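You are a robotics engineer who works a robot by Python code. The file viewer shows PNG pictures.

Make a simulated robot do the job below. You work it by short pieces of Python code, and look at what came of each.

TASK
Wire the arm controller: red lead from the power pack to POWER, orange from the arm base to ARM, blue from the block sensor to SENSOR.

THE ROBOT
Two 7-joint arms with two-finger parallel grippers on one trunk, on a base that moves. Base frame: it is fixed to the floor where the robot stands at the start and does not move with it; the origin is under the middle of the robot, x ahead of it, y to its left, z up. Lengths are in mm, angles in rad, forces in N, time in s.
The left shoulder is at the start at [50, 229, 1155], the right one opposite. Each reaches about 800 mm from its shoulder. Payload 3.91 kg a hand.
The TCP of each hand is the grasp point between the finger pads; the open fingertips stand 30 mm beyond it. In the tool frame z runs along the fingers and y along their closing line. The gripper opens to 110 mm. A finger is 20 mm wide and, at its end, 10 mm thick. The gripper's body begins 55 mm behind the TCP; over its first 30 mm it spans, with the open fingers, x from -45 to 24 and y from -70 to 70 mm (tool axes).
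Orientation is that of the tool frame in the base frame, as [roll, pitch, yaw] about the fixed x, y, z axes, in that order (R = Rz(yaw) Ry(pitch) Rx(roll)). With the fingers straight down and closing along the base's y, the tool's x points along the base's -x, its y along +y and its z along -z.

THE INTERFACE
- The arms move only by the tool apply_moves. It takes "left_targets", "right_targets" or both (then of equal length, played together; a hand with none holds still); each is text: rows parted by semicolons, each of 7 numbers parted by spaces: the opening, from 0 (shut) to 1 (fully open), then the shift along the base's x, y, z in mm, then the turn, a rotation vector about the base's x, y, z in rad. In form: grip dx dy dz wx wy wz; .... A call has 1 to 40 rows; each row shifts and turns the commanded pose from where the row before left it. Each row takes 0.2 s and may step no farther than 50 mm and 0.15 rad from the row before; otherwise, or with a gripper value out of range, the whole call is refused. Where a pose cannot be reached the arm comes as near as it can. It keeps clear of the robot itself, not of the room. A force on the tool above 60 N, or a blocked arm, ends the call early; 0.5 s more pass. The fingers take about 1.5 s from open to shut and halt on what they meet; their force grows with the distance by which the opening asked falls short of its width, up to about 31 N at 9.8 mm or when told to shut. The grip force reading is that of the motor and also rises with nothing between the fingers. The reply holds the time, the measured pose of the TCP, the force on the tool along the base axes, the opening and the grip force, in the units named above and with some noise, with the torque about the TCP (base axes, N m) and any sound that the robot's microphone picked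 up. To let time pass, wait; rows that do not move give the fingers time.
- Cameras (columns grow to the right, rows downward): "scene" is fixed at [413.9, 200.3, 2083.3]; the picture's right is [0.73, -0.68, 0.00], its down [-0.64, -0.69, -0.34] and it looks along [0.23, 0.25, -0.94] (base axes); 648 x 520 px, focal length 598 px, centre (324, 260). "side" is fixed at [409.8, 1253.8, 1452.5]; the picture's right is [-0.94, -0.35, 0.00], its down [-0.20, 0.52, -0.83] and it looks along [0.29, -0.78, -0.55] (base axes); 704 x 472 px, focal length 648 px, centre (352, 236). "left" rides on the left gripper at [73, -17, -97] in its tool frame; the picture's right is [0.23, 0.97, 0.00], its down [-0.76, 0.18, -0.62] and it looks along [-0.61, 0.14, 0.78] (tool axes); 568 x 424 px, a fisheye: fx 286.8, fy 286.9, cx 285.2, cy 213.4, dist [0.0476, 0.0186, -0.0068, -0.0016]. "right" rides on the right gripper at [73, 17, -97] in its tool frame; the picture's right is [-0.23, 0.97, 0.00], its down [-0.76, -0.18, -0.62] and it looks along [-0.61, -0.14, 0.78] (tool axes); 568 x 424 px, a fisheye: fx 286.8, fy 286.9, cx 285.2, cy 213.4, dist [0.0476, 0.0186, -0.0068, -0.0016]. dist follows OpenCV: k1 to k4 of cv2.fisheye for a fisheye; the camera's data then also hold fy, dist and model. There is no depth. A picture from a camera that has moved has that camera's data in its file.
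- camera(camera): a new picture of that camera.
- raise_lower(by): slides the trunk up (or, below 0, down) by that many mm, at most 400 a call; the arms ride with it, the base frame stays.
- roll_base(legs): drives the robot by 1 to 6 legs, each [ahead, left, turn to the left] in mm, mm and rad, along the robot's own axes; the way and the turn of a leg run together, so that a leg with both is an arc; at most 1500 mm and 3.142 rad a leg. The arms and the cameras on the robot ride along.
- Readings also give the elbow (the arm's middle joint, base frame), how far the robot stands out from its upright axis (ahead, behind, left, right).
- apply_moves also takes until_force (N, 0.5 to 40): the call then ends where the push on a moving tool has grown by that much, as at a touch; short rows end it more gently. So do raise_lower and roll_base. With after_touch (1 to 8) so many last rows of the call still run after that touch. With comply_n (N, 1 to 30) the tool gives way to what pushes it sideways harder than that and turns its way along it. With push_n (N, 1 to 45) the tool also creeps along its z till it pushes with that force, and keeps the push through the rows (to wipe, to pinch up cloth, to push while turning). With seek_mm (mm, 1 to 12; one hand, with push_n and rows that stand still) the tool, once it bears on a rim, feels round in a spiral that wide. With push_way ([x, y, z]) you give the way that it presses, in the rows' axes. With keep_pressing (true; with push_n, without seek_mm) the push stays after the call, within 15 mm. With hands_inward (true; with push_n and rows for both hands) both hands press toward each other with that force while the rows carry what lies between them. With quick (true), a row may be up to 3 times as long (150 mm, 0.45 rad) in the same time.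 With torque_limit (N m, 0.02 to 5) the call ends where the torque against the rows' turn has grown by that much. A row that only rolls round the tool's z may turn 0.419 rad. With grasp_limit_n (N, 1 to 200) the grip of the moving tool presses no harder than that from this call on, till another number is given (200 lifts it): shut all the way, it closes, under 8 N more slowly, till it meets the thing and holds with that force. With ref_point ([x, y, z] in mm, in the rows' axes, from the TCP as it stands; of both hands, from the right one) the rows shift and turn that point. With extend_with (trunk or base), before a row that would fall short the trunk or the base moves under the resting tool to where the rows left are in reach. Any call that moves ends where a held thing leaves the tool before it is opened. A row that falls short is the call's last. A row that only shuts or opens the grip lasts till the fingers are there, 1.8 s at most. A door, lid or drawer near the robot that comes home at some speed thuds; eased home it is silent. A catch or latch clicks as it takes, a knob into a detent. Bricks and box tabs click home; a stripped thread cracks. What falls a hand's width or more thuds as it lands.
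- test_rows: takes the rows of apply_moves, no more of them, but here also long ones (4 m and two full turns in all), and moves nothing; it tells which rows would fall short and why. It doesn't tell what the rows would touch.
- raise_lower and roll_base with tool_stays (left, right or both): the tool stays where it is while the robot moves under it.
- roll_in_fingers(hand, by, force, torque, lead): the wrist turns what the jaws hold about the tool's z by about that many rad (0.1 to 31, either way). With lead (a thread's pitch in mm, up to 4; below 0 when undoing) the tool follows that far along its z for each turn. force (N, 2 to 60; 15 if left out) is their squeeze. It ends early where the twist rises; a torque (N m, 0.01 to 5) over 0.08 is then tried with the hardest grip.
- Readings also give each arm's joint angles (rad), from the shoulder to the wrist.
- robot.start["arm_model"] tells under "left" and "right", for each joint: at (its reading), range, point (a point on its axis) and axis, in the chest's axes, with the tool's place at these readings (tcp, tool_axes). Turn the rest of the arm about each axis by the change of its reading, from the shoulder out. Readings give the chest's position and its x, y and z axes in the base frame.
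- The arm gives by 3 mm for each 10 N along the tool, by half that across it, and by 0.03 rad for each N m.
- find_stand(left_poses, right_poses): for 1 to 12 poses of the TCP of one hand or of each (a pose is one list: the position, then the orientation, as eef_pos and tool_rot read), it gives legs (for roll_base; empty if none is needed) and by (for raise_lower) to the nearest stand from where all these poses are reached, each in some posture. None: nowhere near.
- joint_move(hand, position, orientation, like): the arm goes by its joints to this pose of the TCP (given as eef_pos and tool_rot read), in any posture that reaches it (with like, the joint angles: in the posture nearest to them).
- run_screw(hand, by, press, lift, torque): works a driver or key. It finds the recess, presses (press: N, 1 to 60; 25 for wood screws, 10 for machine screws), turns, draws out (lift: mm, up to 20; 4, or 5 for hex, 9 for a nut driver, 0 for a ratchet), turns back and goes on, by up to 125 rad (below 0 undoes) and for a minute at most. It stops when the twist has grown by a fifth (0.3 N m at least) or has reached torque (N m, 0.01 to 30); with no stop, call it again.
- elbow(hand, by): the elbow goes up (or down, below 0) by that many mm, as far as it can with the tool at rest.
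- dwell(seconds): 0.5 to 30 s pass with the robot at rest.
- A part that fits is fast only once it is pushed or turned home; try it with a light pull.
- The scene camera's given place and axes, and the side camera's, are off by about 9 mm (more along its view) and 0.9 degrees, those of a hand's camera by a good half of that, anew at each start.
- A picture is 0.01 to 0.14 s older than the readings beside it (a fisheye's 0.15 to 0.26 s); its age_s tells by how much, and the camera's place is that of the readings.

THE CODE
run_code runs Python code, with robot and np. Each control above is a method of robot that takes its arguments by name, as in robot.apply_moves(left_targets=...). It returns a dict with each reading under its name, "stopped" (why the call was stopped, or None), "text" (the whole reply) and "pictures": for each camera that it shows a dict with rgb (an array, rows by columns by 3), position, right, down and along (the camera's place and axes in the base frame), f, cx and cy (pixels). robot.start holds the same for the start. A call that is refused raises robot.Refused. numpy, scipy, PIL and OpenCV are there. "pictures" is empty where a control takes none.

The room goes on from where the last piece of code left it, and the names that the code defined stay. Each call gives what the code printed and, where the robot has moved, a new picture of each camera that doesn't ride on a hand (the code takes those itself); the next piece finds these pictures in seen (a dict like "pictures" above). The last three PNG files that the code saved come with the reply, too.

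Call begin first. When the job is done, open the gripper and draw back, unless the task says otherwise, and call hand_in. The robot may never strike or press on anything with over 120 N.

Request:
begin()

```text
The code runs in /workdir/runs/start0.
t: 0.0
left_eef_pos: [347.9, 411.9, 1071.7]
left_tool_rot: [3.141, 0.0, -3.141]
left_force: [-1.4, -0.2, 0.4]
left_wrist_torque: [0.0, 0.03, -0.02]
left_grip_width: 110.0
left_grasp_force: 0.0
left_joint angles: [0.024, 1.923, 0.101, 1.991, 1.943, -1.538, 0.429]
left_elbow: [64.3, 518.7, 1261.3]
right_eef_pos: [399.5, -318.0, 1066.4]
right_tool_rot: [3.139, -0.002, 3.14]
right_force: [-0.7, 0.0, 0.3]
right_wrist_torque: [0.03, -0.02, 0.01]
right_grip_width: 110.0
right_grasp_force: 0.1
right_joint angles: [1.557, 1.178, -1.218, 1.955, -1.443, 1.885, -2.342]
right_elbow: [184.9, -505.9, 1158.9]
trunk travel left (down, up): [-375.0, 128.0]
robot x, y, heading: [1.6, 0.9, -0.006]
stands out: [447.0, 295.0, 589.0, 575.0]
chest position: [-0.1, 0.8, 1155.6]
chest axes: [[1.0, 0.0, 0.0], [0.0, 1.0, 0.0], [0.0, 0.0, 1.0]]
at 0 s; pictures: scene, side
```

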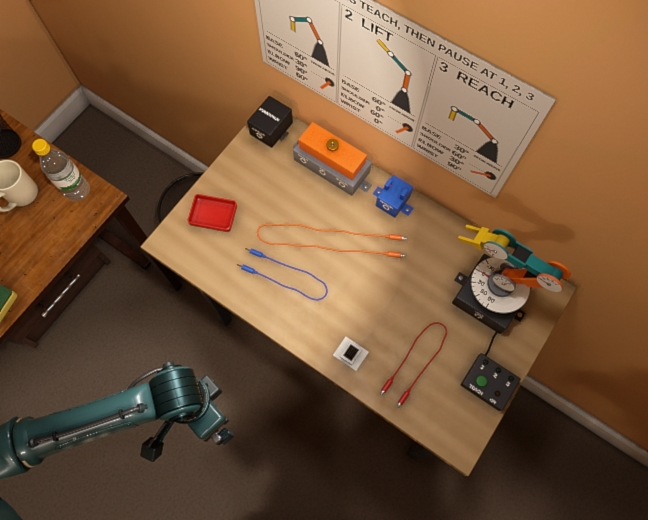

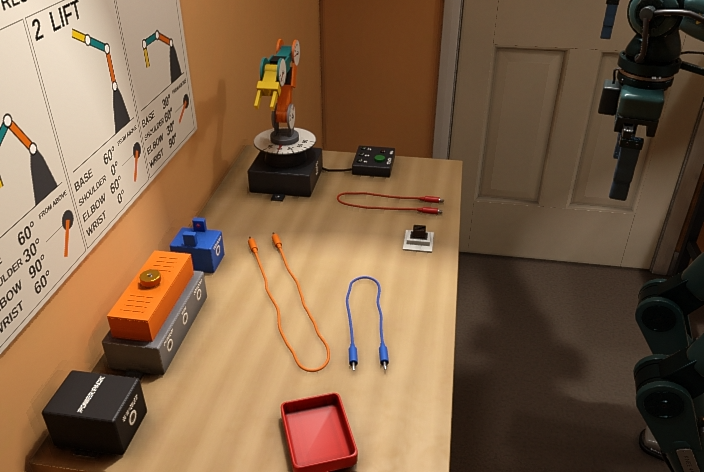

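```python
import numpy as np, cv2, json
from PIL import Image
from scipy.spatial.transform import Rotation as Rot
s=robot.start
print({k:(v if k not in('pictures',) else None) for k,v in s.items()})
for k,p in s['pictures'].items():
    print(k,{a:b for a,b in p.items() if a!='rgb'})
def save(img,name,scale=1,box=None):
    if isinstance(img,dict): img=img['rgb']
    if box is not None: img=img[box[1]:box[3],box[0]:box[2]]
    if scale!=1: img=cv2.resize(np.ascontiguousarray(img),None,fx=scale,fy=scale,interpolation=cv2.INTER_CUBIC)
    Image.fromarray(img).save(name)
save(s['pictures']['scene'],'a.png',3,(130,60,600,480))
save(s['pictures']['side'],'b.png',3,(0,20,480,472))
```

```text
{'stopped': None, 'text': 't: 0.0\nleft_eef_pos: [347.9, 411.9, 1071.7]\nleft_tool_rot: [3.141, 0.0, -3.141]\nleft_force: [-1.4, -0.2, 0.4]\nleft_wrist_torque: [0.0, 0.03, -0.02]\nleft_grip_width: 110.0\nleft_grasp_force: 0.0\nleft_joint angles: [0.024, 1.923, 0.101, 1.991, 1.943, -1.538, 0.429]\nleft_elbow: [64.3, 518.7, 1261.3]\nright_eef_pos: [399.5, -318.0, 1066.4]\nright_tool_rot: [3.139, -0.002, 3.14]\nright_force: [-0.7, 0.0, 0.3]\nright_wrist_torque: [0.03, -0.02, 0.01]\nright_grip_width: 110.0\nright_grasp_force: 0.1\nright_joint angles: [1.557, 1.178, -1.218, 1.955, -1.443, 1.885, -2.342]\nright_elbow: [184.9, -505.9, 1158.9]\ntrunk travel left (down, up): [-375.0, 128.0]\nrobot x, y, heading: [1.6, 0.9, -0.006]\nstands out: [447.0, 295.0, 589.0, 575.0]\nchest position: [-0.1, 0.8, 1155.6]\nchest axes: [[1.0, 0.0, 0.0], [0.0, 1.0, 0.0], [0.0, 0.0, 1.0]]', 't': 0.0, 'left_eef_pos': [347.9, 411.9, 1071.7], 'left_tool_rot': [3.141, 0.0, -3.141], 'left_force': [-1.4, -0.2, 0.4], 'left_wrist_torque': [0.0, 0.03, -0.02], 'left_grip_width': 110.0, 'left_grasp_force': 0.0, 'left_joint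 angles': [0.024, 1.923, 0.101, 1.991, 1.943, -1.538, 0.429], 'left_elbow': [64.3, 518.7, 1261.3], 'right_eef_pos': [399.5, -318.0, 1066.4], 'right_tool_rot': [3.139, -0.002, 3.14], 'right_force': [-0.7, 0.0, 0.3], 'right_wrist_torque': [0.03, -0.02, 0.01], 'right_grip_width': 110.0, 'right_grasp_force': 0.1, 'right_joint angles': [1.557, 1.178, -1.218, 1.955, -1.443, 1.885, -2.342], 'right_elbow': [184.9, -505.9, 1158.9], 'trunk travel left (down, up)': [-375.0, 128.0], 'robot x, y, heading': [1.6, 0.9, -0.006], 'stands out': [447.0, 295.0, 589.0, 575.0], 'chest position': [-0.1, 0.8, 1155.6], 'chest axes': [[1.0, 0.0, 0.0], [0.0, 1.0, 0.0], [0.0, 0.0, 1.0]], 'pictures': None, 'arm_model': {'left': {'at': [0.02374, 1.92283, 0.10123, 1.9916, 1.94255, -1.53816, 0.42848], 'range': [[-1.15192, 2.96706], [-0.40143, 2.56563], [-2.56563, 2.56563], [0.03491, 2.51327], [-2.86234, 2.86234], [-2.00713, 2.00713], [-3.00197, 3.00197]], 'point': [[50.0, 164.6, 0.0], [50.0, 229.0, 0.0], [49.2, 316.3, 32.1], [67.3, 519.3, 109.2], [162.5, 496.3, 113.3], [348.0, 411.6, 106.7], [348.0, 411.6, 51.7]], 'axis': [[0.0, -1.0, 0.0], [0.9997, 0.0, 0.0237], [0.0082, -0.9387, -0.3446], [0.1232, 0.343, -0.9312], [-0.9091, 0.4153, 0.0327], [-0.4155, -0.9096, 0.0001], [0.0001, 0.0001, 1.0]], 'slides': [False, False, False, False, False, False, False], 'tcp': [348.0, 411.5, -83.3], 'tool_axes': [[-1.0, 0.0, 0.0001], [0.0, 1.0, -0.0001], [-0.0001, -0.0001, -1.0]]}, 'right': {'at': [1.55614, 1.17722, -1.21772, 1.95547, -1.44321, 1.88548, -2.34241], 'range': [[-1.15192, 2.96706], [-0.40143, 2.56563], [-2.56563, 2.56563], [0.03491, 2.51327], [-2.86234, 2.86234], [-2.00713, 2.00713], [-3.00197, 3.00197]], 'point': [[50.0, -164.6, 0.0], [50.0, -229.0, 0.0], [85.7, -314.9, -0.5], [186.3, -508.1, 4.9], [263.7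, -457.3, 37.2], [399.1, -318.5, 100.6], [399.1, -318.4, 45.6]], 'axis': [[0.0, -1.0, 0.0], [-0.0146, 0.0, -0.9999], [0.3834, -0.9236, -0.0056], [-0.3056, -0.1326, 0.9429], [0.664, 0.68, 0.3109], [-0.7157, 0.6984, 0.0011], [0.0001, 0.0017, -1.0]], 'slides': [False, False, False, False, False, False, False], 'tcp': [399.2, -318.2, -89.4], 'tool_axes': [[-1.0, 0.0015, -0.0001], [0.0015, 1.0, 0.0017], [0.0001, 0.0017, -1.0]]}}}
scene {'position': array([ 413.9,  200.3, 2083.3]), 'right': array([ 0.7329, -0.6803,  0.    ]), 'down': array([-0.6395, -0.689 , -0.3412]), 'along': array([ 0.2321,  0.2501, -0.94  ]), 'f': 598.3, 'cx': 324.0, 'cy': 260.0, 'age_s': 0.103}
right {'position': array([ 326.3, -301.1, 1162.9]), 'right': array([0.2294, 0.9733, 0.0019]), 'down': array([ 0.761 , -0.1806,  0.623 ]), 'along': array([ 0.6068, -0.1415, -0.7822]), 'f': 286.8, 'cx': 285.2, 'cy': 213.4, 'fy': 286.9, 'dist': array([ 0.0476,  0.0186, -0.0068, -0.0016]), 'model': 'fisheye', 'age_s': 0.182}
left {'position': array([ 276.1,  394.6, 1168.7]), 'right': array([-2.261e-01,  9.741e-01, -5.000e-04]), 'down': array([0.7624, 0.1772, 0.6222]), 'along': array([ 0.6063,  0.1402, -0.7828]), 'f': 286.8, 'cx': 285.2, 'cy': 213.4, 'fy': 286.9, 'dist': array([ 0.0476,  0.0186, -0.0068, -0.0016]), 'model': 'fisheye', 'age_s': 0.175}
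side {'position': array([ 409.8, 1253.8, 1452.5]), 'right': array([-0.9352, -0.3541,  0.    ]), 'down': array([-0.1958,  0.5171, -0.8332]), 'along': array([ 0.295 , -0.7792, -0.553 ]), 'f': 648.4, 'cx': 352.0, 'cy': 236.0, 'age_s': 0.094}
at 0 s; pictures: a.png, b.png
```

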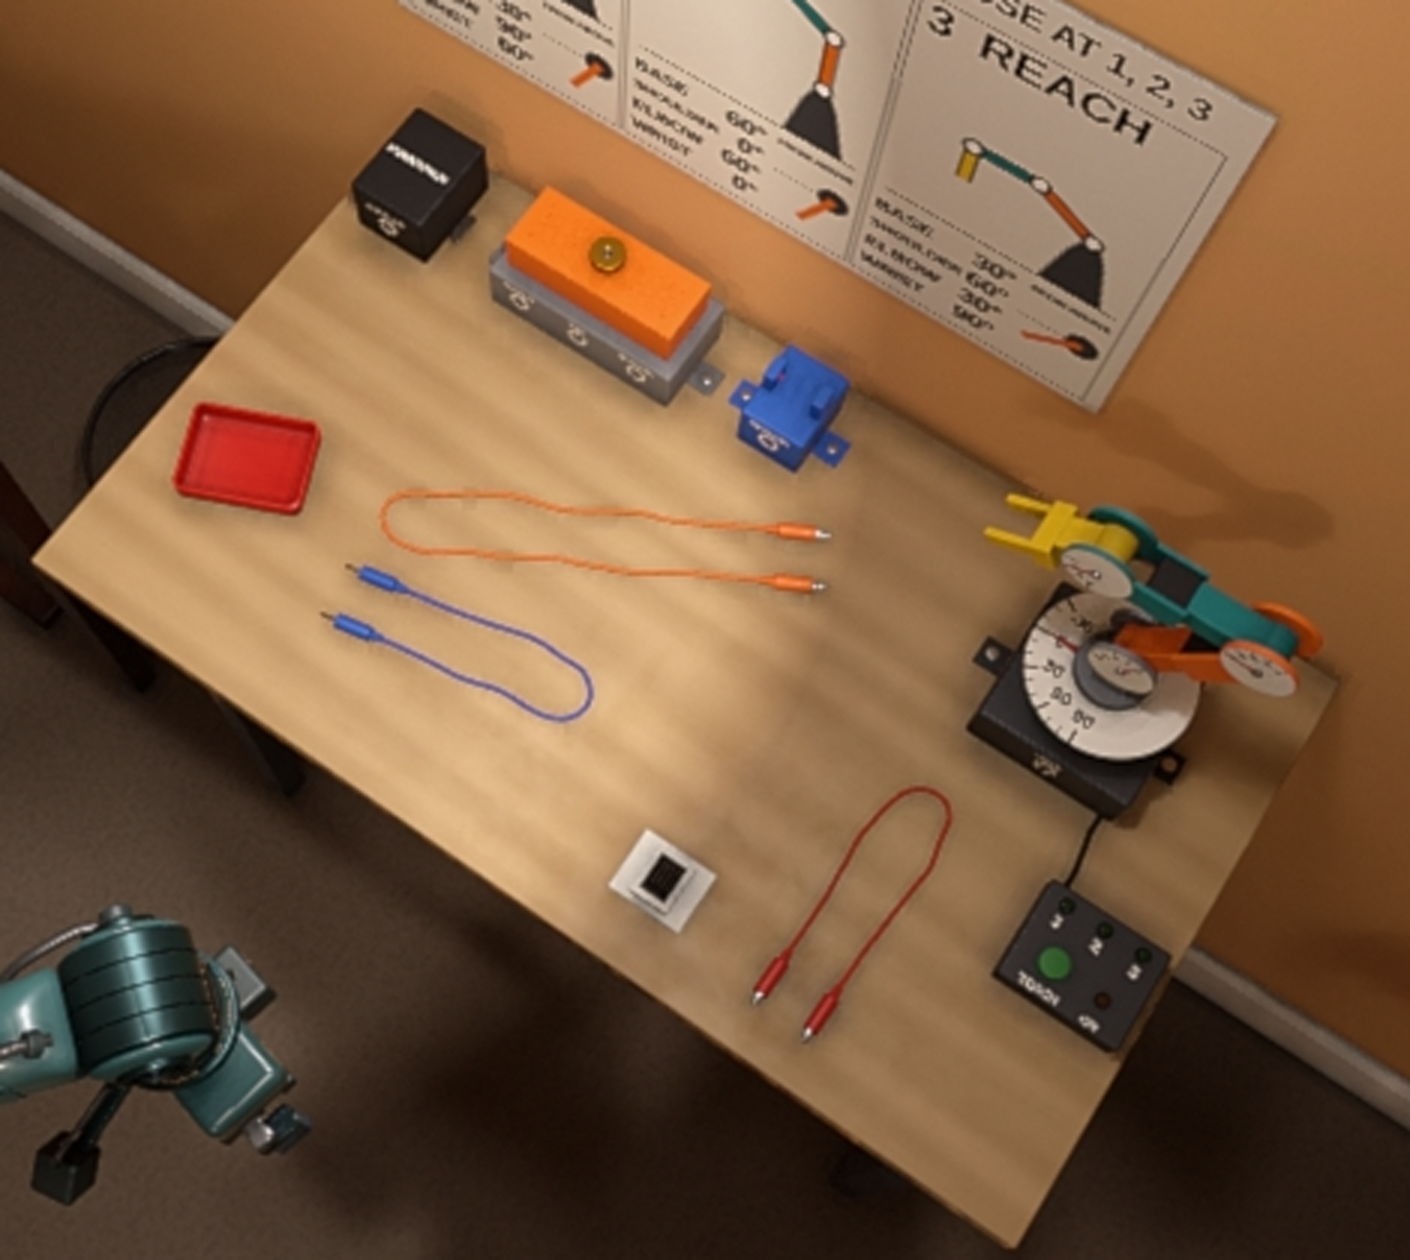

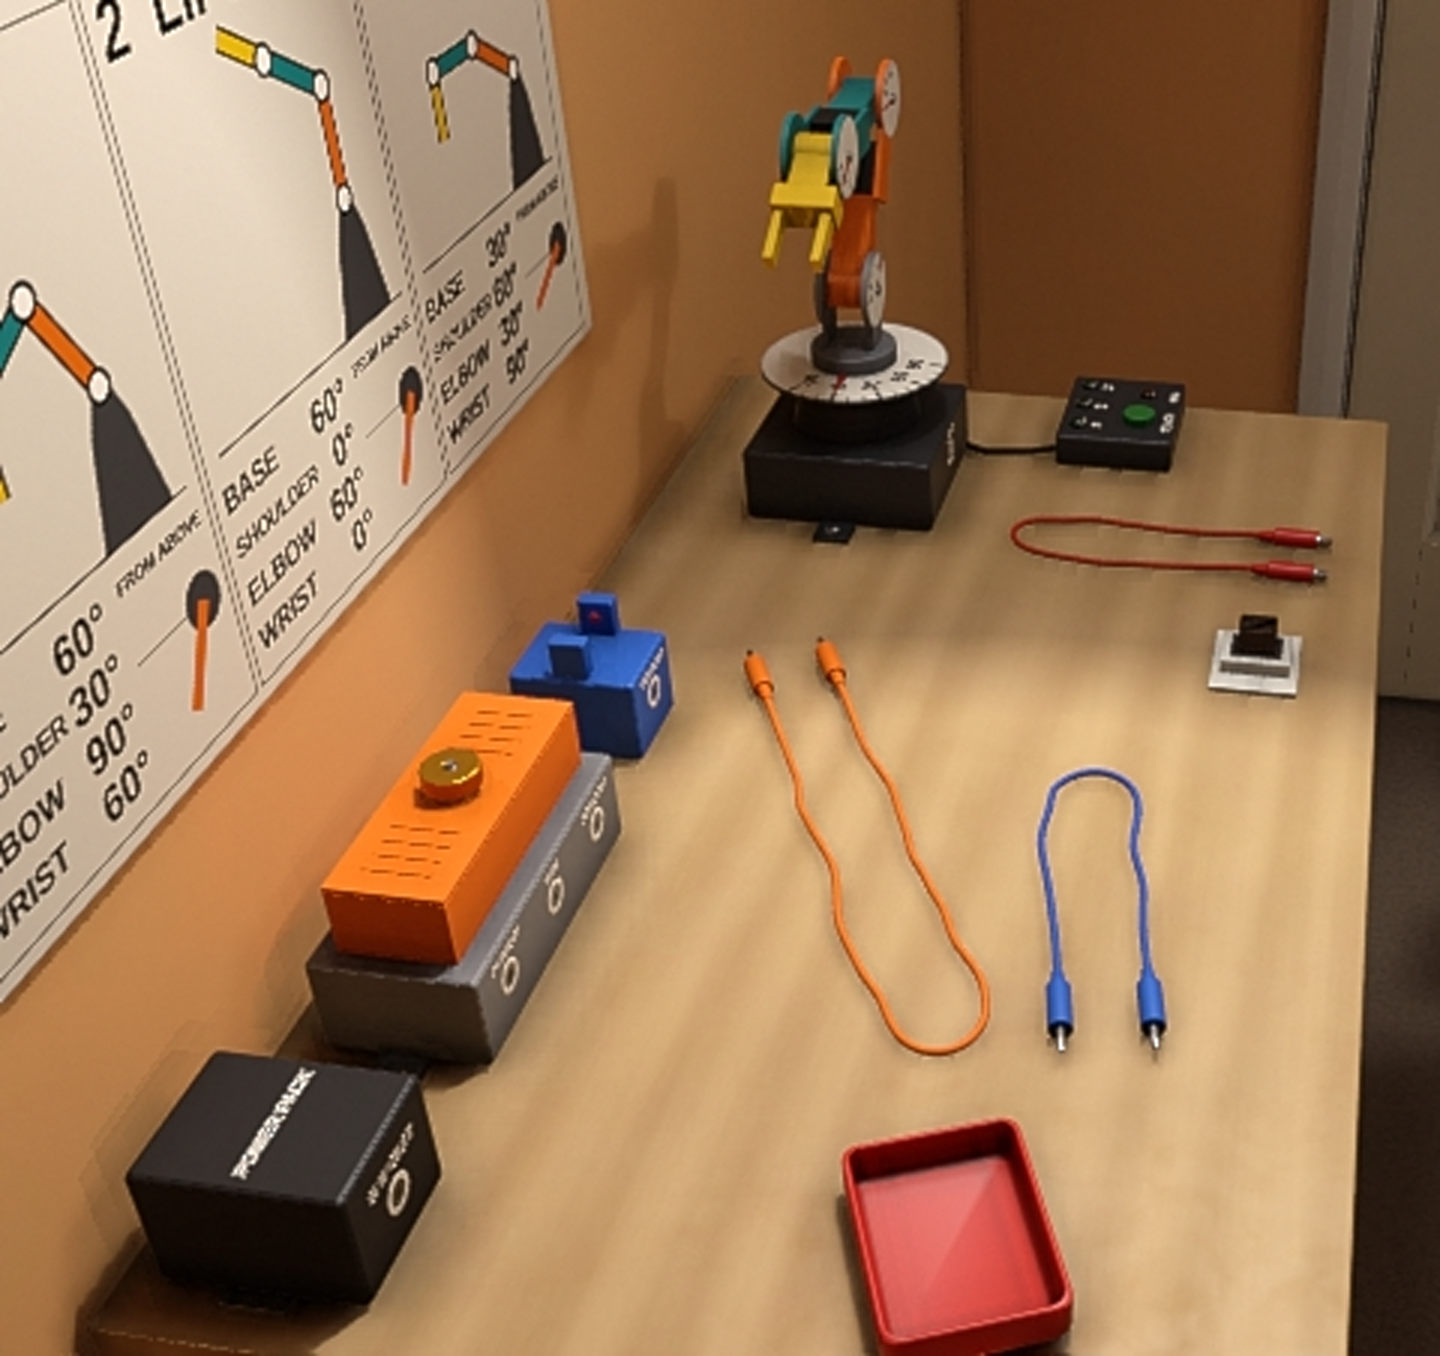

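```python
def ray(p,u,v):
    if p.get('model')=='fisheye':
        K=np.array([[p['f'],0,p['cx']],[0,p['fy'],p['cy']],[0,0,1.]])
        xd=(u-p['cx'])/p['f']; yd=(v-p['cy'])/p['fy']
        td=np.hypot(xd,yd); k=p['dist']; t=td
        for i in range(20):
            f=t*(1+k[0]*t**2+k[1]*t**4+k[2]*t**6+k[3]*t**8)-td
            df=1+3*k[0]*t**2+5*k[1]*t**4+7*k[2]*t**6+9*k[3]*t**8
            t-=f/df
        sc=np.sin(t)/td if td>1e-9 else 1
        c=np.array([xd*sc,yd*sc,np.cos(t)])
    else:
        c=np.array([(u-p['cx'])/p['f'],(v-p['cy'])/p['f'],1.])
    d=c[0]*np.array(p['right'])+c[1]*np.array(p['down'])+c[2]*np.array(p['along'])
    return np.array(p['position'],float),d/np.linalg.norm(d)
def proj(p,X):
    X=np.atleast_2d(np.array(X,float))-p['position']
    x=X@p['right'];y=X@p['down'];z=X@p['along']
    if p.get('model')=='fisheye':
        r=np.hypot(x,y);t=np.arctan2(r,z);k=p['dist']
        td=t*(1+k[0]*t**2+k[1]*t**4+k[2]*t**6+k[3]*t**8)
        o=np.stack([p['cx']+p['f']*td*x/np.maximum(r,1e-9),p['cy']+p['fy']*td*y/np.maximum(r,1e-9)],1)
    else:
        o=np.stack([p['cx']+p['f']*x/z,p['cy']+p['f']*y/z],1)
    return o[0] if len(o)==1 else o
def tri(obs):
    A=np.zeros((3,3));b=np.zeros(3);rs=[]
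    for p,u,v in obs:
        o,d=ray(p,u,v);M=np.eye(3)-np.outer(d,d);A+=M;b+=M@o;rs.append((o,M))
    X=np.linalg.solve(A,b)
    return X,[round(float(np.linalg.norm(M@(X-o))),2) for o,M in rs]
def onz(p,u,v,z):
    o,d=ray(p,u,v);return o+d*(z-o[2])/d[2]
np.set_printoptions(precision=2,suppress=True,linewidth=150)
S=s['pictures']['scene'];D=s['pictures']['side']
def a(u,v):return (S,130+u/3,60+v/3)
def b(u,v):return (D,u/3,20+v/3)
pts={'corner near right':((1015,1247),(1387,424)),'pp sock':((389,222),(398,1192)),'power':((519,299),(510,973)),'arm':((577,337),(556,893)),'sens':((637,374),(597,823)),'sensor':((767,440),(654,690)),'base':((1044,770),(951,455)),
'blue tip1':((350,568),(1061,1046)),'blue tip2':((324,617),(1157,1046)),'or1':((828,535),(750,652)),'or2':((823,587),(821,638)),'red1':((756,999),(1325,575)),'red2':((807,1038),(1331,542)),'knob':((607,253),(450,767)),'green':((1054,962),(1138,413))}
for k,(p,q) in pts.items(): print(k,*tri([a(*p),b(*q)]))
for n in ['left','right']: save(s['pictures'][n],n+'.png',2)
```

```text
corner near right [627.8    7.23 818.58] [1.65, 1.65]
pp sock [825.46 864.11 857.43] [4.91, 4.91]
power [854.95 743.82 857.01] [5.32, 5.32]
arm [866.2  689.53 855.84] [5.66, 5.66]
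sens [878.56 635.62 853.63] [5.19, 5.19]
sensor [910.84 527.9  855.11] [4.4, 4.4]
base [874.53 213.35 848.71] [3.16, 3.16]
blue tip1 [620.59 672.49 828.42] [6.78, 6.78]
blue tip2 [581.33 656.11 827.12] [6.69, 6.69]
or1 [898.39 446.99 832.09] [4.54, 4.54]
or2 [866.04 420.18 832.65] [4.91, 4.91]
red1 [614.96 238.83 827.53] [2.03, 2.03]
red2 [621.94 196.41 826.36] [1.76, 1.76]
knob [904.42 698.4  925.06] [5.44, 5.44]
green [777.51 118.   852.27] [2.52, 2.52]
at 0 s; pictures: left.png, right.png
```

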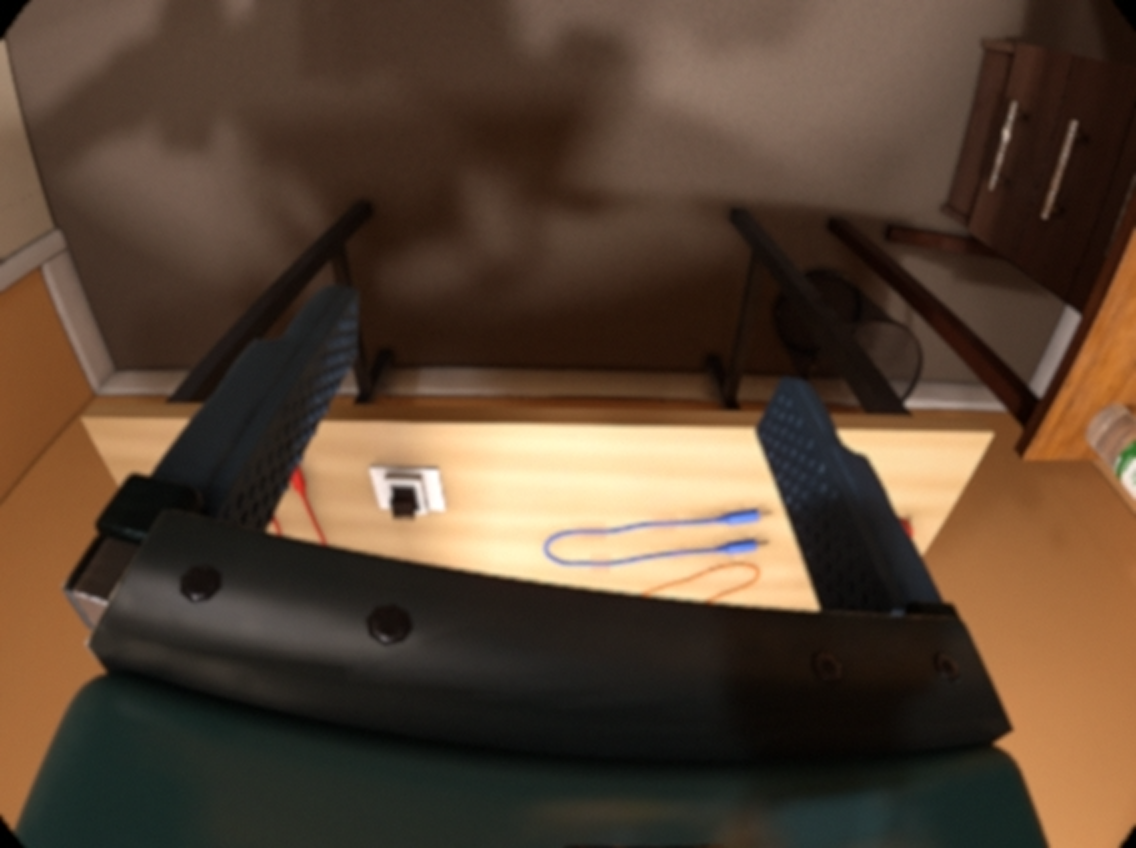

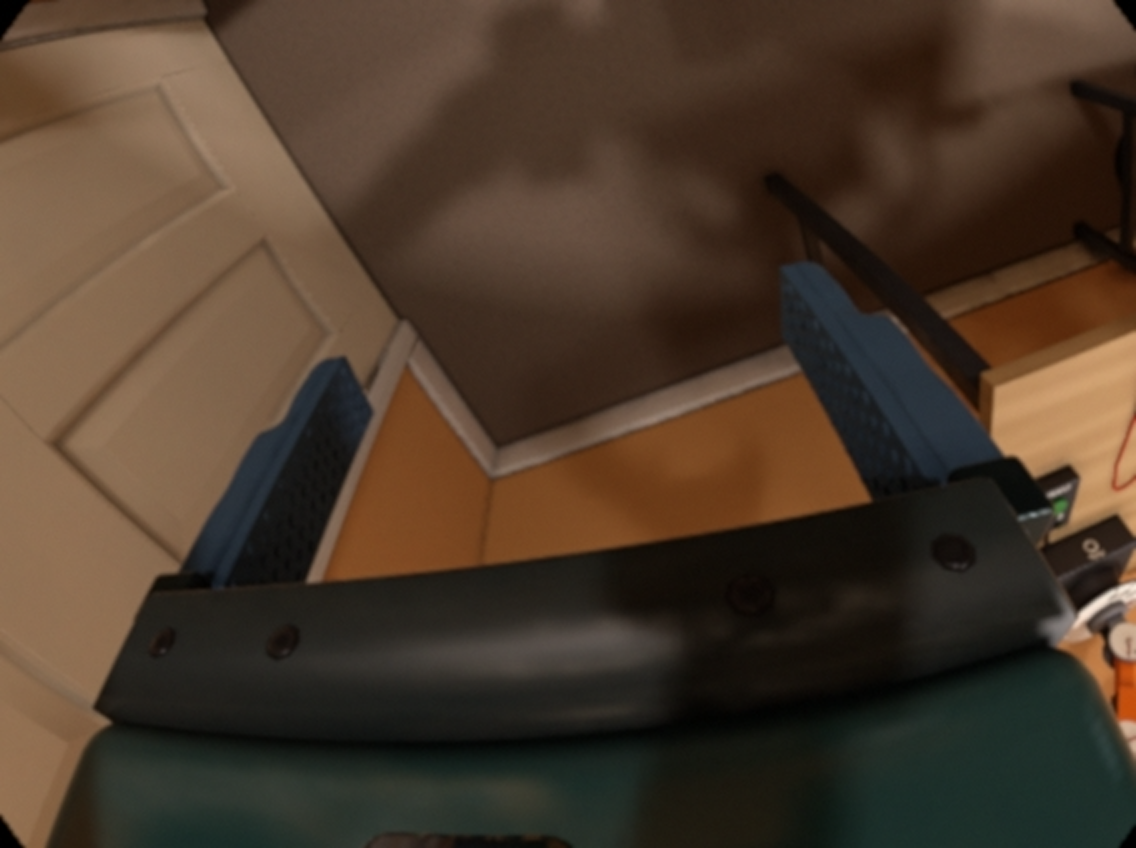

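```python
for k,p in {'NR':(1015,1247),'NL':(33,560),'FR':(1338,680),'FL':(400,120)}.items(): print(k,onz(*a(*p),820))
for k,p in {'desk c':(128,196),'desk e':(0,338),'desk b':(0,110)}.items(): print(k,onz(S,*p,820),onz(S,*p,750))
L=s['pictures']['left']
print(tri([(S,128,196),(L,1025/2,457/2)]))
print(tri([a(33,560),(L,993/2,433/2)]))
print(tri([a(1015,1247),(L,82/2,417/2)]))
print('legs',onz(L,367/2,207/2,0),onz(L,738/2,213/2,0),onz(L,835/2,222/2,0))
def topview(p,z,x0,x1,y0,y1,res=1.0,grid=100):
    xs=np.arange(x1,x0,-res);ys=np.arange(y1,y0,-res)
    X,Y=np.meshgrid(xs,ys,indexing='ij')
    uv=proj(p,np.stack([X.ravel(),Y.ravel(),np.full(X.size,z)],1)).reshape(X.shape+(2,)).astype(np.float32)
    im=cv2.remap(p['rgb'],uv[...,0],uv[...,1],cv2.INTER_CUBIC)
    if grid:
        ov=im.copy()
        for x in np.arange(np.ceil(x0/grid)*grid,x1,grid):
            r=int((x1-x)/res);cv2.line(ov,(0,r),(im.shape[1],r),(255,255,255),1);cv2.putText(im,str(int(x)),(2,r-2),0,0.4,(0,255,255),1)
        for y in np.arange(np.ceil(y0/grid)*grid,y1,grid):
            c=int((y1-y)/res);cv2.line(ov,(c,0),(c,im.shape[0]),(255,255,255),1);cv2.putText(im,str(int(y)),(c+2,12),0,0.4,(0,255,255),1)
        im=cv2.addWeighted(im,0.8,ov,0.2,0)
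    return im
save(topview(S,822,0,1200,-100,1400,1.2),'a.png')
```

```text
NR [625.9    7.33 820.  ]
NL [443.95 841.89 820.  ]
FR [1091.42  111.5   820.  ]
FL [903.3  949.47 820.  ]
desk c [498.37 964.66 820.  ] [ 503.05 1007.01  750.  ]
desk e [ 95.46 878.71 820.  ] [ 77.81 916.3  750.  ]
desk b [ 407.3  1370.14  820.  ] [ 406.94 1434.96  750.  ]
(array([507.92, 992.74, 765.77]), [7.29, 7.29])
(array([450.56, 828.31, 835.23]), [8.74, 8.74])
(array([625.15,  10.74, 833.54]), [2.03, 2.03])
legs [698.97  49.05   0.  ] [539.56 818.36   0.  ] [ 491.52 1039.32    0.  ]
at 0 s; pictures: a.png
```

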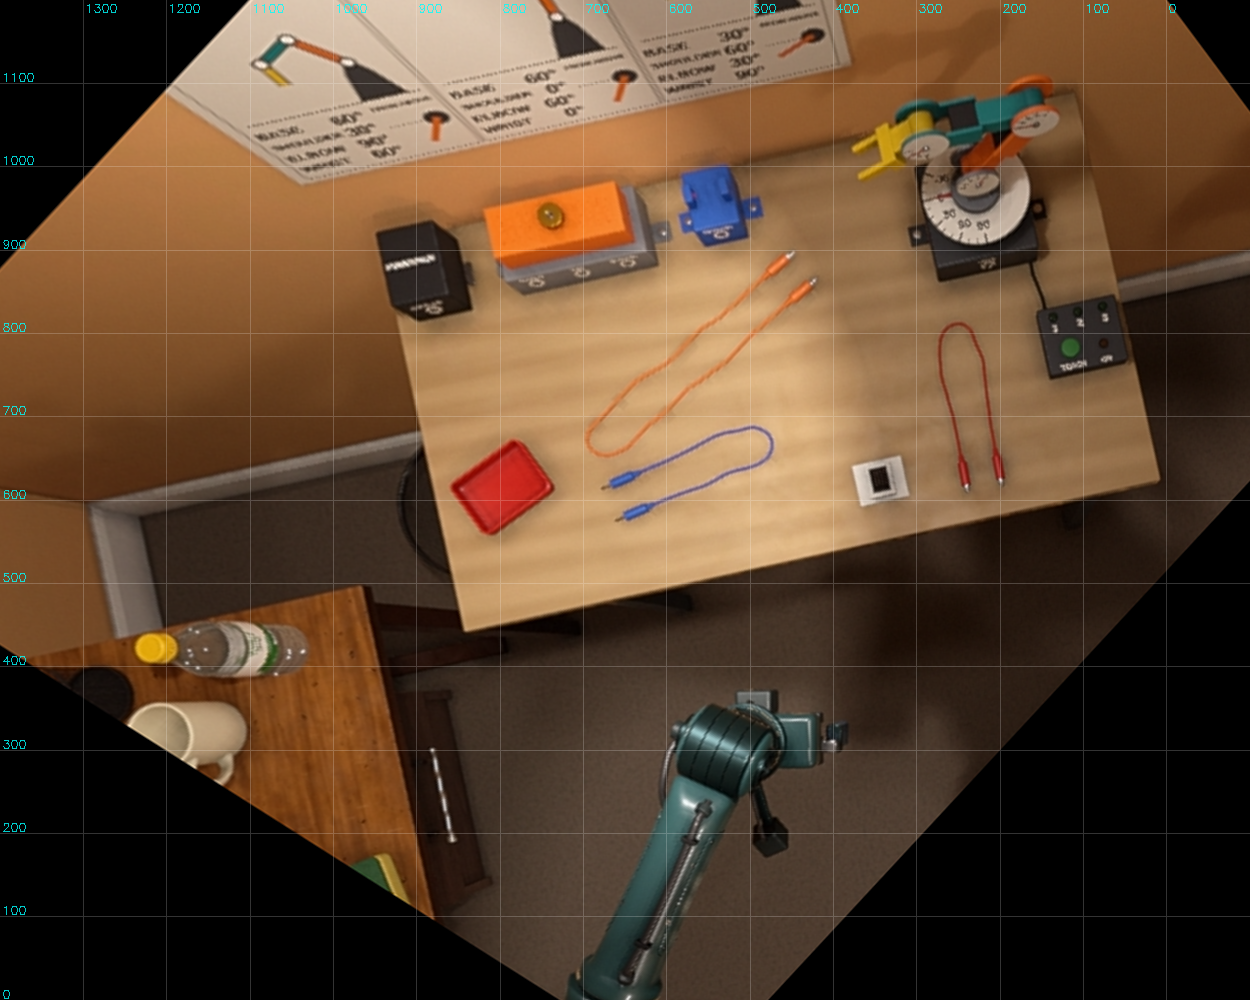

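```python
TH=0.2146
U=np.array([np.cos(TH),np.sin(TH),0]);V=np.array([-np.sin(TH),np.cos(TH),0]);Z=np.array([0,0,1.])
RT=np.stack([U,V,Z],1)
def W(p): return RT@np.array(p,float)
def T(p): return np.array(p,float)@RT
r=robot.roll_base(legs=[[0,0,TH],[200,380,0]])
print(r['text'])
```

```text
t: 4.5
left_eef_pos: [365.2, 895.7, 1070.9]
left_tool_rot: [-3.139, -0.002, -2.926]
left_force: [-0.5, 0.4, -0.3]
left_wrist_torque: [0.0, 0.01, 0.01]
left_grip_width: 110.0
left_grasp_force: 0.0
left_joint angles: [0.023, 1.923, 0.101, 1.991, 1.943, -1.538, 0.428]
left_elbow: [66.2, 941.4, 1263.8]
right_eef_pos: [569.3, 193.6, 1065.4]
right_tool_rot: [3.141, 0.0, -2.93]
right_force: [-0.1, -0.1, -0.3]
right_wrist_torque: [-0.04, 0.02, -0.02]
right_grip_width: 110.0
right_grasp_force: 0.1
right_joint angles: [1.557, 1.176, -1.218, 1.955, -1.443, 1.887, -2.342]
right_elbow: [404.9, -35.5, 1158.1]
trunk travel left (down, up): [-375.0, 128.0]
robot x, y, heading: [112.7, 420.7, 0.213]
stands out: [448.0, 295.0, 590.0, 574.0]
chest position: [112.2, 420.4, 1156.0]
chest axes: [[0.977, 0.2132, -0.0006], [-0.2132, 0.977, -0.0011], [0.0004, 0.0012, 1.0]]
at 5 s; pictures: scene, side
```

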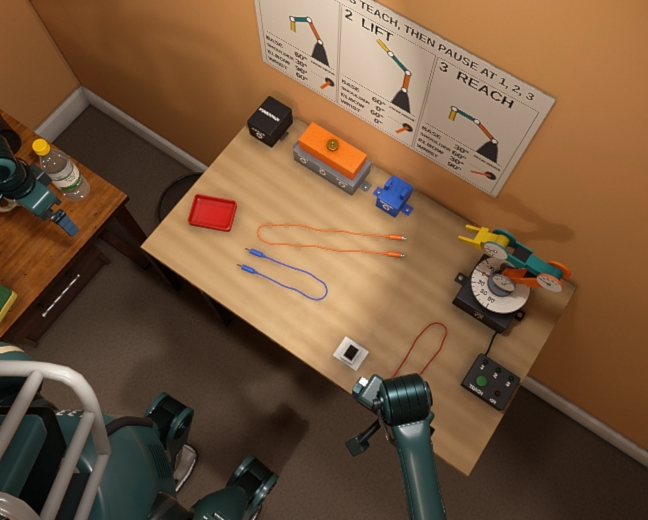

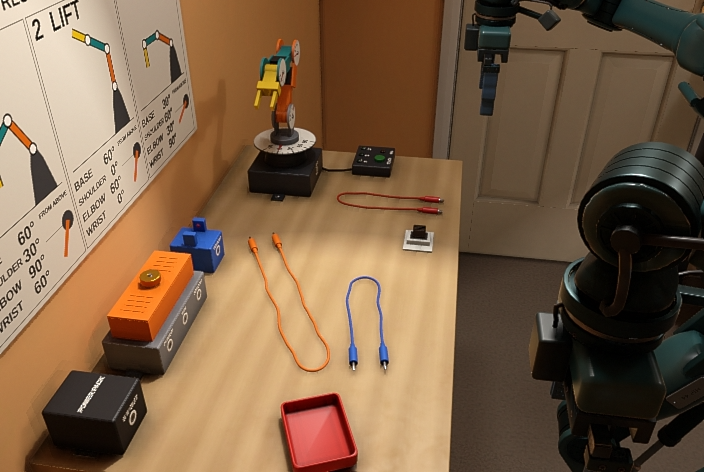

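```python
st=dict(r)
def upd(r):
    global st
    for k,v in r.items():
        if k!='pictures': st[k]=v
    return r
def Rm(rpy): return Rot.from_euler('xyz',rpy).as_matrix()
def pose(h,r=None):
    r=r or st
    return np.array(r[h+'_eef_pos'],float),Rm(r[h+'_tool_rot'])
R0=np.diag([-1.,1,-1])
def ori(yaw,tilt=0,roll=0):
    # yaw (deg, table frame): the way the hand faces (away from its camera); tilt: fingers lean forward
    return Rot.from_euler('z',TH+np.radians(yaw)).as_matrix()@Rot.from_euler('x',np.radians(roll)).as_matrix()@Rot.from_euler('y',-np.radians(tilt)).as_matrix()@R0
def rpy(R): return [float(x) for x in Rot.from_matrix(R).as_euler('xyz')]
grip={'left':1.0,'right':1.0}
def mkrows(h,p,R,g=None,step=30,astep=0.12,n=None,p0=None,Ra=None):
    if p0 is None: p0,Ra=pose(h)
    if g is None: g=grip[h]
    dp=np.array(p)-p0; w=Rot.from_matrix(R@Ra.T).as_rotvec()
    if n is None: n=int(max(1,np.ceil(np.linalg.norm(dp)/step),np.ceil(np.linalg.norm(w)/astep)))
    return [[g,*(dp/n),*(w/n)] for i in range(n)]
def txt(rows): return '; '.join(' '.join('%.5f'%x for x in r) for r in rows)
def brief(h):
    p,R=pose(h); Rt=RT.T@R
    f=-Rt[:,0]; yaw=np.degrees(np.arctan2(-Rt[0,1],Rt[1,1])); 
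    tilt=np.degrees(np.arctan2(-Rt[2,0],-Rt[2,2]))
    print(h,'T',T(p),'yaw %.1f tilt %.1f roll %.1f'%(yaw,tilt,np.degrees(np.arcsin(Rt[2,1]))),'F',T(st[h+'_force']),'w',st[h+'_grip_width'],st[h+'_grasp_force'],'q',np.array(st[h+'_joint angles']),'elb',T(st[h+'_elbow']))
def extra(r):
    ls=[l for l in r['text'].split('\n') if not l.startswith(('left_','right_','t:','trunk travel','robot x','stands out','chest '))]
    if ls or r['stopped']: print('  >>',r['stopped'],'|',' | '.join(ls))
def run(h,rows,**kw):
    for i in range(0,len(rows),40):
        r=upd(robot.apply_moves(**{h+'_targets':txt(rows[i:i+40])},**kw)); extra(r)
        grip[h]=rows[min(i+39,len(rows)-1)][0]
        if r['stopped']: break
    return r
def goto(h,pT,R=None,g=None,step=30,astep=0.12,quiet=False,**kw):
    if R is None: R=pose(h)[1]
    r=run(h,mkrows(h,W(pT),R,g,step,astep),**kw)
    if not quiet: brief(h)
    return r
def test(h,pT,R):
    r=robot.test_rows(**{h+'_targets':txt(mkrows(h,W(pT),R,step=60,astep=0.15))}); return r['text']
brief('left');brief('right')
print(test('left',[700,560,1050],ori(0,20)))
print(test('left',[930,560,900],ori(0,20)))
for h,p in [('left',[975,668,880]),('left',[975,545,880]),('right',[975,545,880]),('right',[975,322,880])]:
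    print(h,p,robot.find_stand(**{h+'_poses':[list(W(p))+rpy(ori(0,20))]})['text'])
```

```text
left T [ 547.57  797.38 1070.9 ] yaw 0.1 tilt -0.1 roll -0.1 F [-0.4  0.5 -0.3] w 110.0 0.0 q [ 0.02  1.92  0.1   1.99  1.94 -1.54  0.43] elb [ 265.16  905.71 1263.8 ]
right T [ 597.47   67.92 1065.4 ] yaw -0.2 tilt 0.0 roll 0.0 F [-0.12 -0.08 -0.3 ] w 110.0 0.1 q [ 1.56  1.18 -1.22  1.96 -1.44  1.89 -2.34] elb [ 388.05 -120.91 1158.1 ]
every row is in reach
left hand would fall short: row 6, 7, 8, 9 (row 6: joint 1, 2 at its end (1 is at the shoulder); short by 10.0 mm and 0.0 rad; no clear posture reaches the last pose from here; it does with the base 100.0 mm ahead and 0.0 to the left; it does with the tool turned by [0.105, -0.506, 0.0] rad about the base axes; with extend_with the robot looks for a place from which the rows are in reach)
left [975, 668, 880] legs: [[225.0, 0.0, 0.0]]
by: 0.0
left [975, 545, 880] legs: [[225.0, 0.0, 0.0]]
by: 0.0
right [975, 545, 880] legs: [[225.0, 75.0, 0.0], [0.0, 0.0, 0.262]]
by: 0.0
right [975, 322, 880] legs: [[225.0, 0.0, 0.0]]
by: 0.0
at 5 s; pictures: scene, side
```

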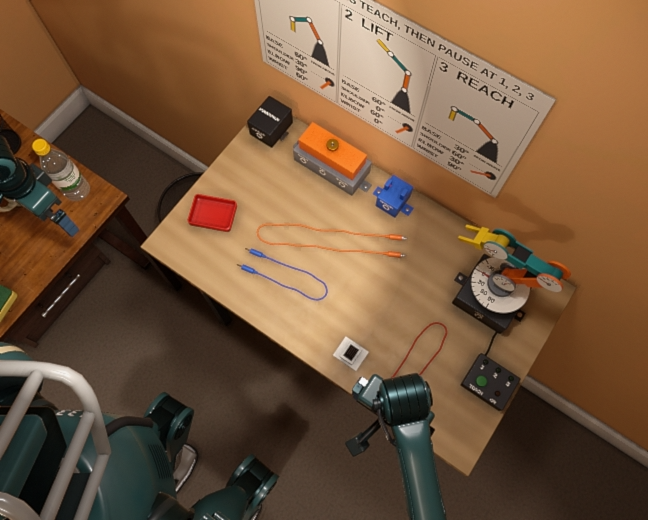

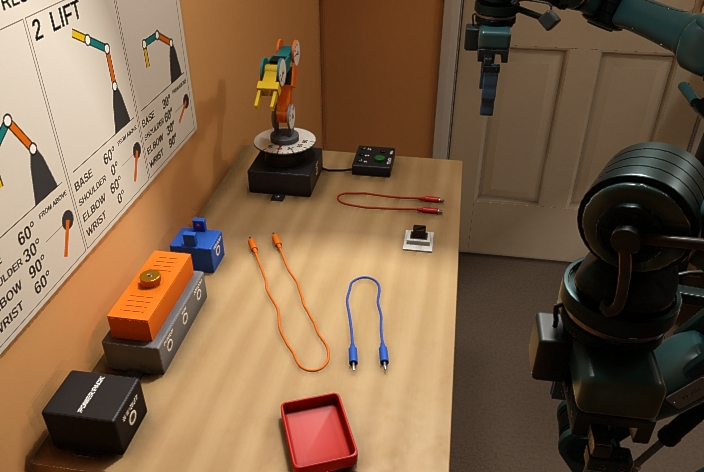

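```python
def cam(n):
    r=upd(robot.camera(camera=n)); p=dict(r['pictures'][n])
    if n in('left','right'):
        p['tcp'],p['R']=pose(n,r); p['hand']=n; p['w']=r[n+'_grip_width']
    return p
print(test('left',[520,700,1070],ori(-90,20)))
goto('left',[520,700,1070],ori(-90,20))
robot.dwell(seconds=0.5)
c1=cam('left');save(c1,'a.png',2)
print(st['text'])
```

```text
every row is in reach
  >> None | left joints allow a turn about the tool's z of: [2.094, -4.538]
left T [ 519.96  701.26 1070.6 ] yaw -90.0 tilt 20.1 roll -0.1 F [ 0.31  0.03 -0.3 ] w 110.0 0.0 q [ 0.04  1.73  0.21  2.15  2.13 -1.49 -0.95] elb [ 267.52  916.55 1207.1 ]
Traceback (most recent call last):
  File "code6", line 10, in <module>
    c1=cam('left');save(c1,'a.png',2)
  File "code6", line 5, in cam
    p['tcp'],p['R']=pose(n,r); p['hand']=n; p['w']=r[n+'_grip_width']
                    ~~~~^^^^^
  File "code5", line 11, in pose
    return np.array(r[h+'_eef_pos'],float),Rm(r[h+'_tool_rot'])
                    ~^^^^^^^^^^^^^^
KeyError: 'left_eef_pos'
at 9 s; pictures: scene, side
```

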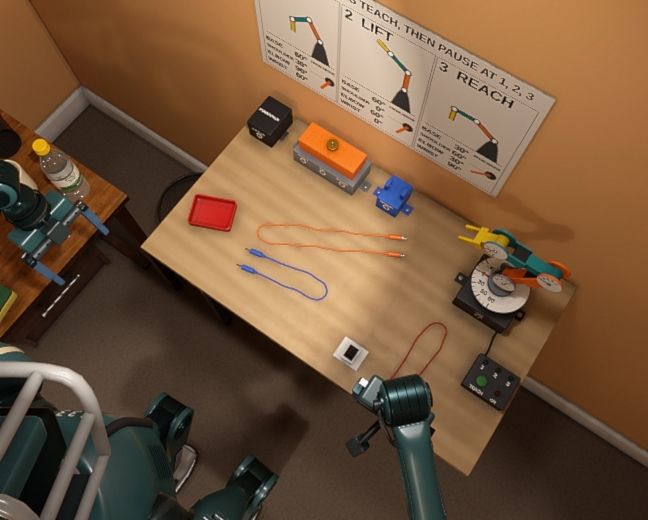

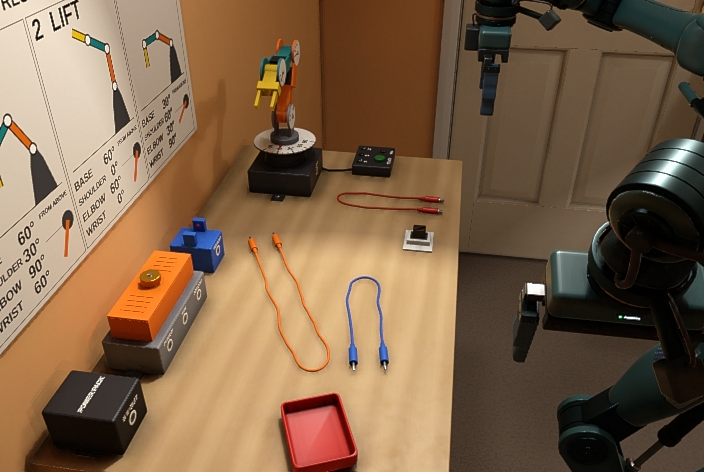

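```python
def cam(n):
    r=robot.camera(camera=n); p=dict(r['pictures'][n]); p['hand']=n
    return p
r=robot.camera(camera='left');print(r['text']);print({k:v for k,v in r['pictures']['left'].items() if k!='rgb'})
c1=cam('left');save(c1,'a.png',2)
for i in range(4):
    r=upd(robot.dwell(seconds=0.5)); c=cam('left'); p,R=pose('left')
    print(p,r['left_tool_rot'],R.T@(c['position']-p),R.T@c['right'],R.T@c['down'],c['position'],c['along']*1000)
```

```text
taken
{'position': array([ 320.8,  890.2, 1136.5]), 'right': array([ 0.91,  0.42, -0.08]), 'down': array([ 0.28, -0.45,  0.85]), 'along': array([ 0.32, -0.79, -0.53]), 'f': 286.8, 'cx': 285.2, 'cy': 213.4, 'fy': 286.9, 'dist': array([ 0.05,  0.02, -0.01, -0.  ]), 'model': 'fisheye', 'age_s': 0.195}
[ 358.6  795.9 1070.5] [-3.139, 0.35, 1.786] [ 71.4  -17.06 -96.28] [0.23 0.97 0.  ] [-0.76  0.18 -0.62] [ 320.8  890.1 1136.5] [ 315.7 -788.7 -527.4]
[ 358.6  795.9 1070.5] [-3.139, 0.35, 1.786] [ 71.4  -17.06 -96.28] [0.23 0.97 0.  ] [-0.76  0.18 -0.62] [ 320.8  890.1 1136.5] [ 315.8 -788.8 -527.3]
[ 358.6  795.9 1070.5] [-3.139, 0.35, 1.786] [ 71.4  -17.06 -96.28] [0.23 0.97 0.  ] [-0.76  0.18 -0.62] [ 320.8  890.1 1136.5] [ 315.7 -788.8 -527.3]
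[ 358.6  795.9 1070.5] [-3.139, 0.35, 1.786] [ 71.4  -17.06 -96.28] [0.23 0.97 0.  ] [-0.76  0.18 -0.62] [ 320.8  890.1 1136.5] [ 315.8 -788.8 -527.3]
at 11 s; pictures: scene, side, a.png
```

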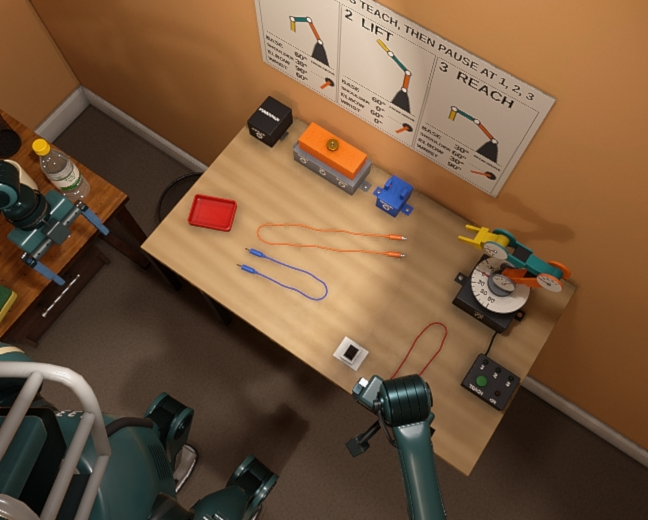

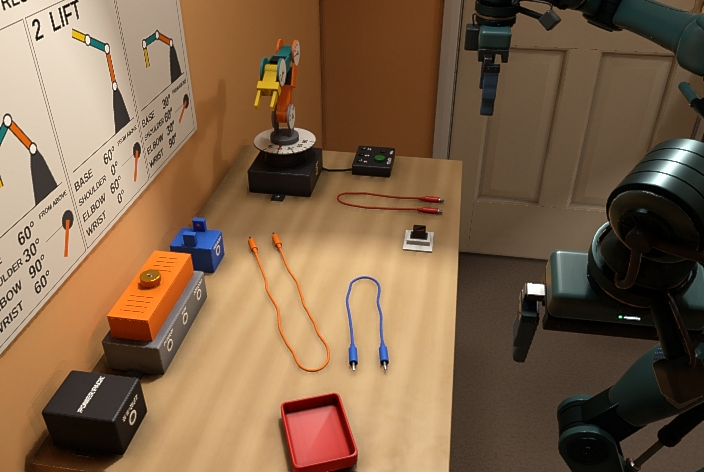

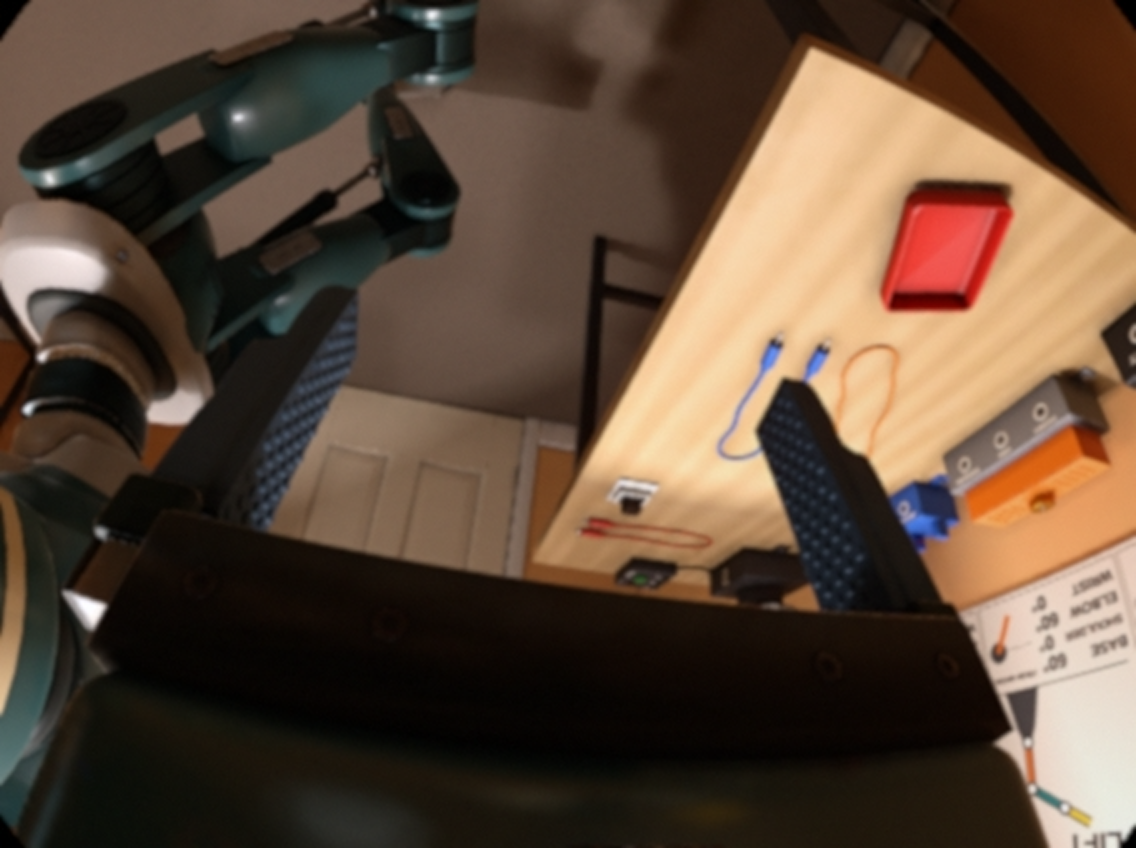

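```python
def onplane(p,u,v,n,d):
    o,r=ray(p,u,v);return o+r*(d-o@n)/(r@n)
print(T(st['chest position']))
for k,(u,v),vv in [('pelvis',(210,390),300),('pelvis',(210,390),387),('pelvis',(165,290),387),('pelvis',(100,210),480),('knee L',(475,40),490),('knee R',(458,200),285),('thigh',(215,55),520),('chest',(55,560),450)]:
    print(k,T(onplane(c1,u/2,v/2,V,vv)))
print(T(tri([(seen['side'],595,447),(seen['scene'],172,412)])[0]))
```

```text
[ 198.33  384.48 1154.9 ]
pelvis [207.5  300.   857.65]
pelvis [258.77 387.   906.03]
pelvis [158.79 387.   806.35]
pelvis [115.9  480.   801.21]
knee L [382.17 490.   387.59]
knee R [397.43 285.   472.76]
thigh [123.58 520.   576.52]
chest [ 232.13  450.   1088.74]
[383.39 470.7  665.04]
at 11 s; pictures: none, as the robot has not moved
```

```python
for vv in (500,550):
    print(T(onplane(seen['side'],595,447,V,vv)),T(onplane(seen['side'],590,405,V,vv)),T(onplane(seen['side'],650,345,V,vv)))
print(T(tri([(seen['side'],595,447),(c1,440/2,3/2)])[0]),tri([(seen['side'],595,447),(c1,440/2,3/2)])[1])
print(T(tri([(seen['scene'],165,410),(c1,440/2,3/2)])[0]))
print(T(tri([(seen['scene'],250,470),(c1,430/2,195/2)])[0]),tri([(seen['scene'],250,470),(c1,430/2,195/2)])[1])
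save(seen['scene'],'a.png',3,(0,320,330,520))
```

```text
[417.43 500.   702.9 ] [440.27 500.   784.66] [391.49 500.   899.76]
[437.03 550.   761.67] [458.07 550.   837.01] [413.12 550.   943.09]
[490.98 745.43 989.35] [21.62, 21.62]
[343.42 552.86 442.36]
[352.95 273.16 457.58] [0.12, 0.12]
at 11 s; pictures: a.png
```

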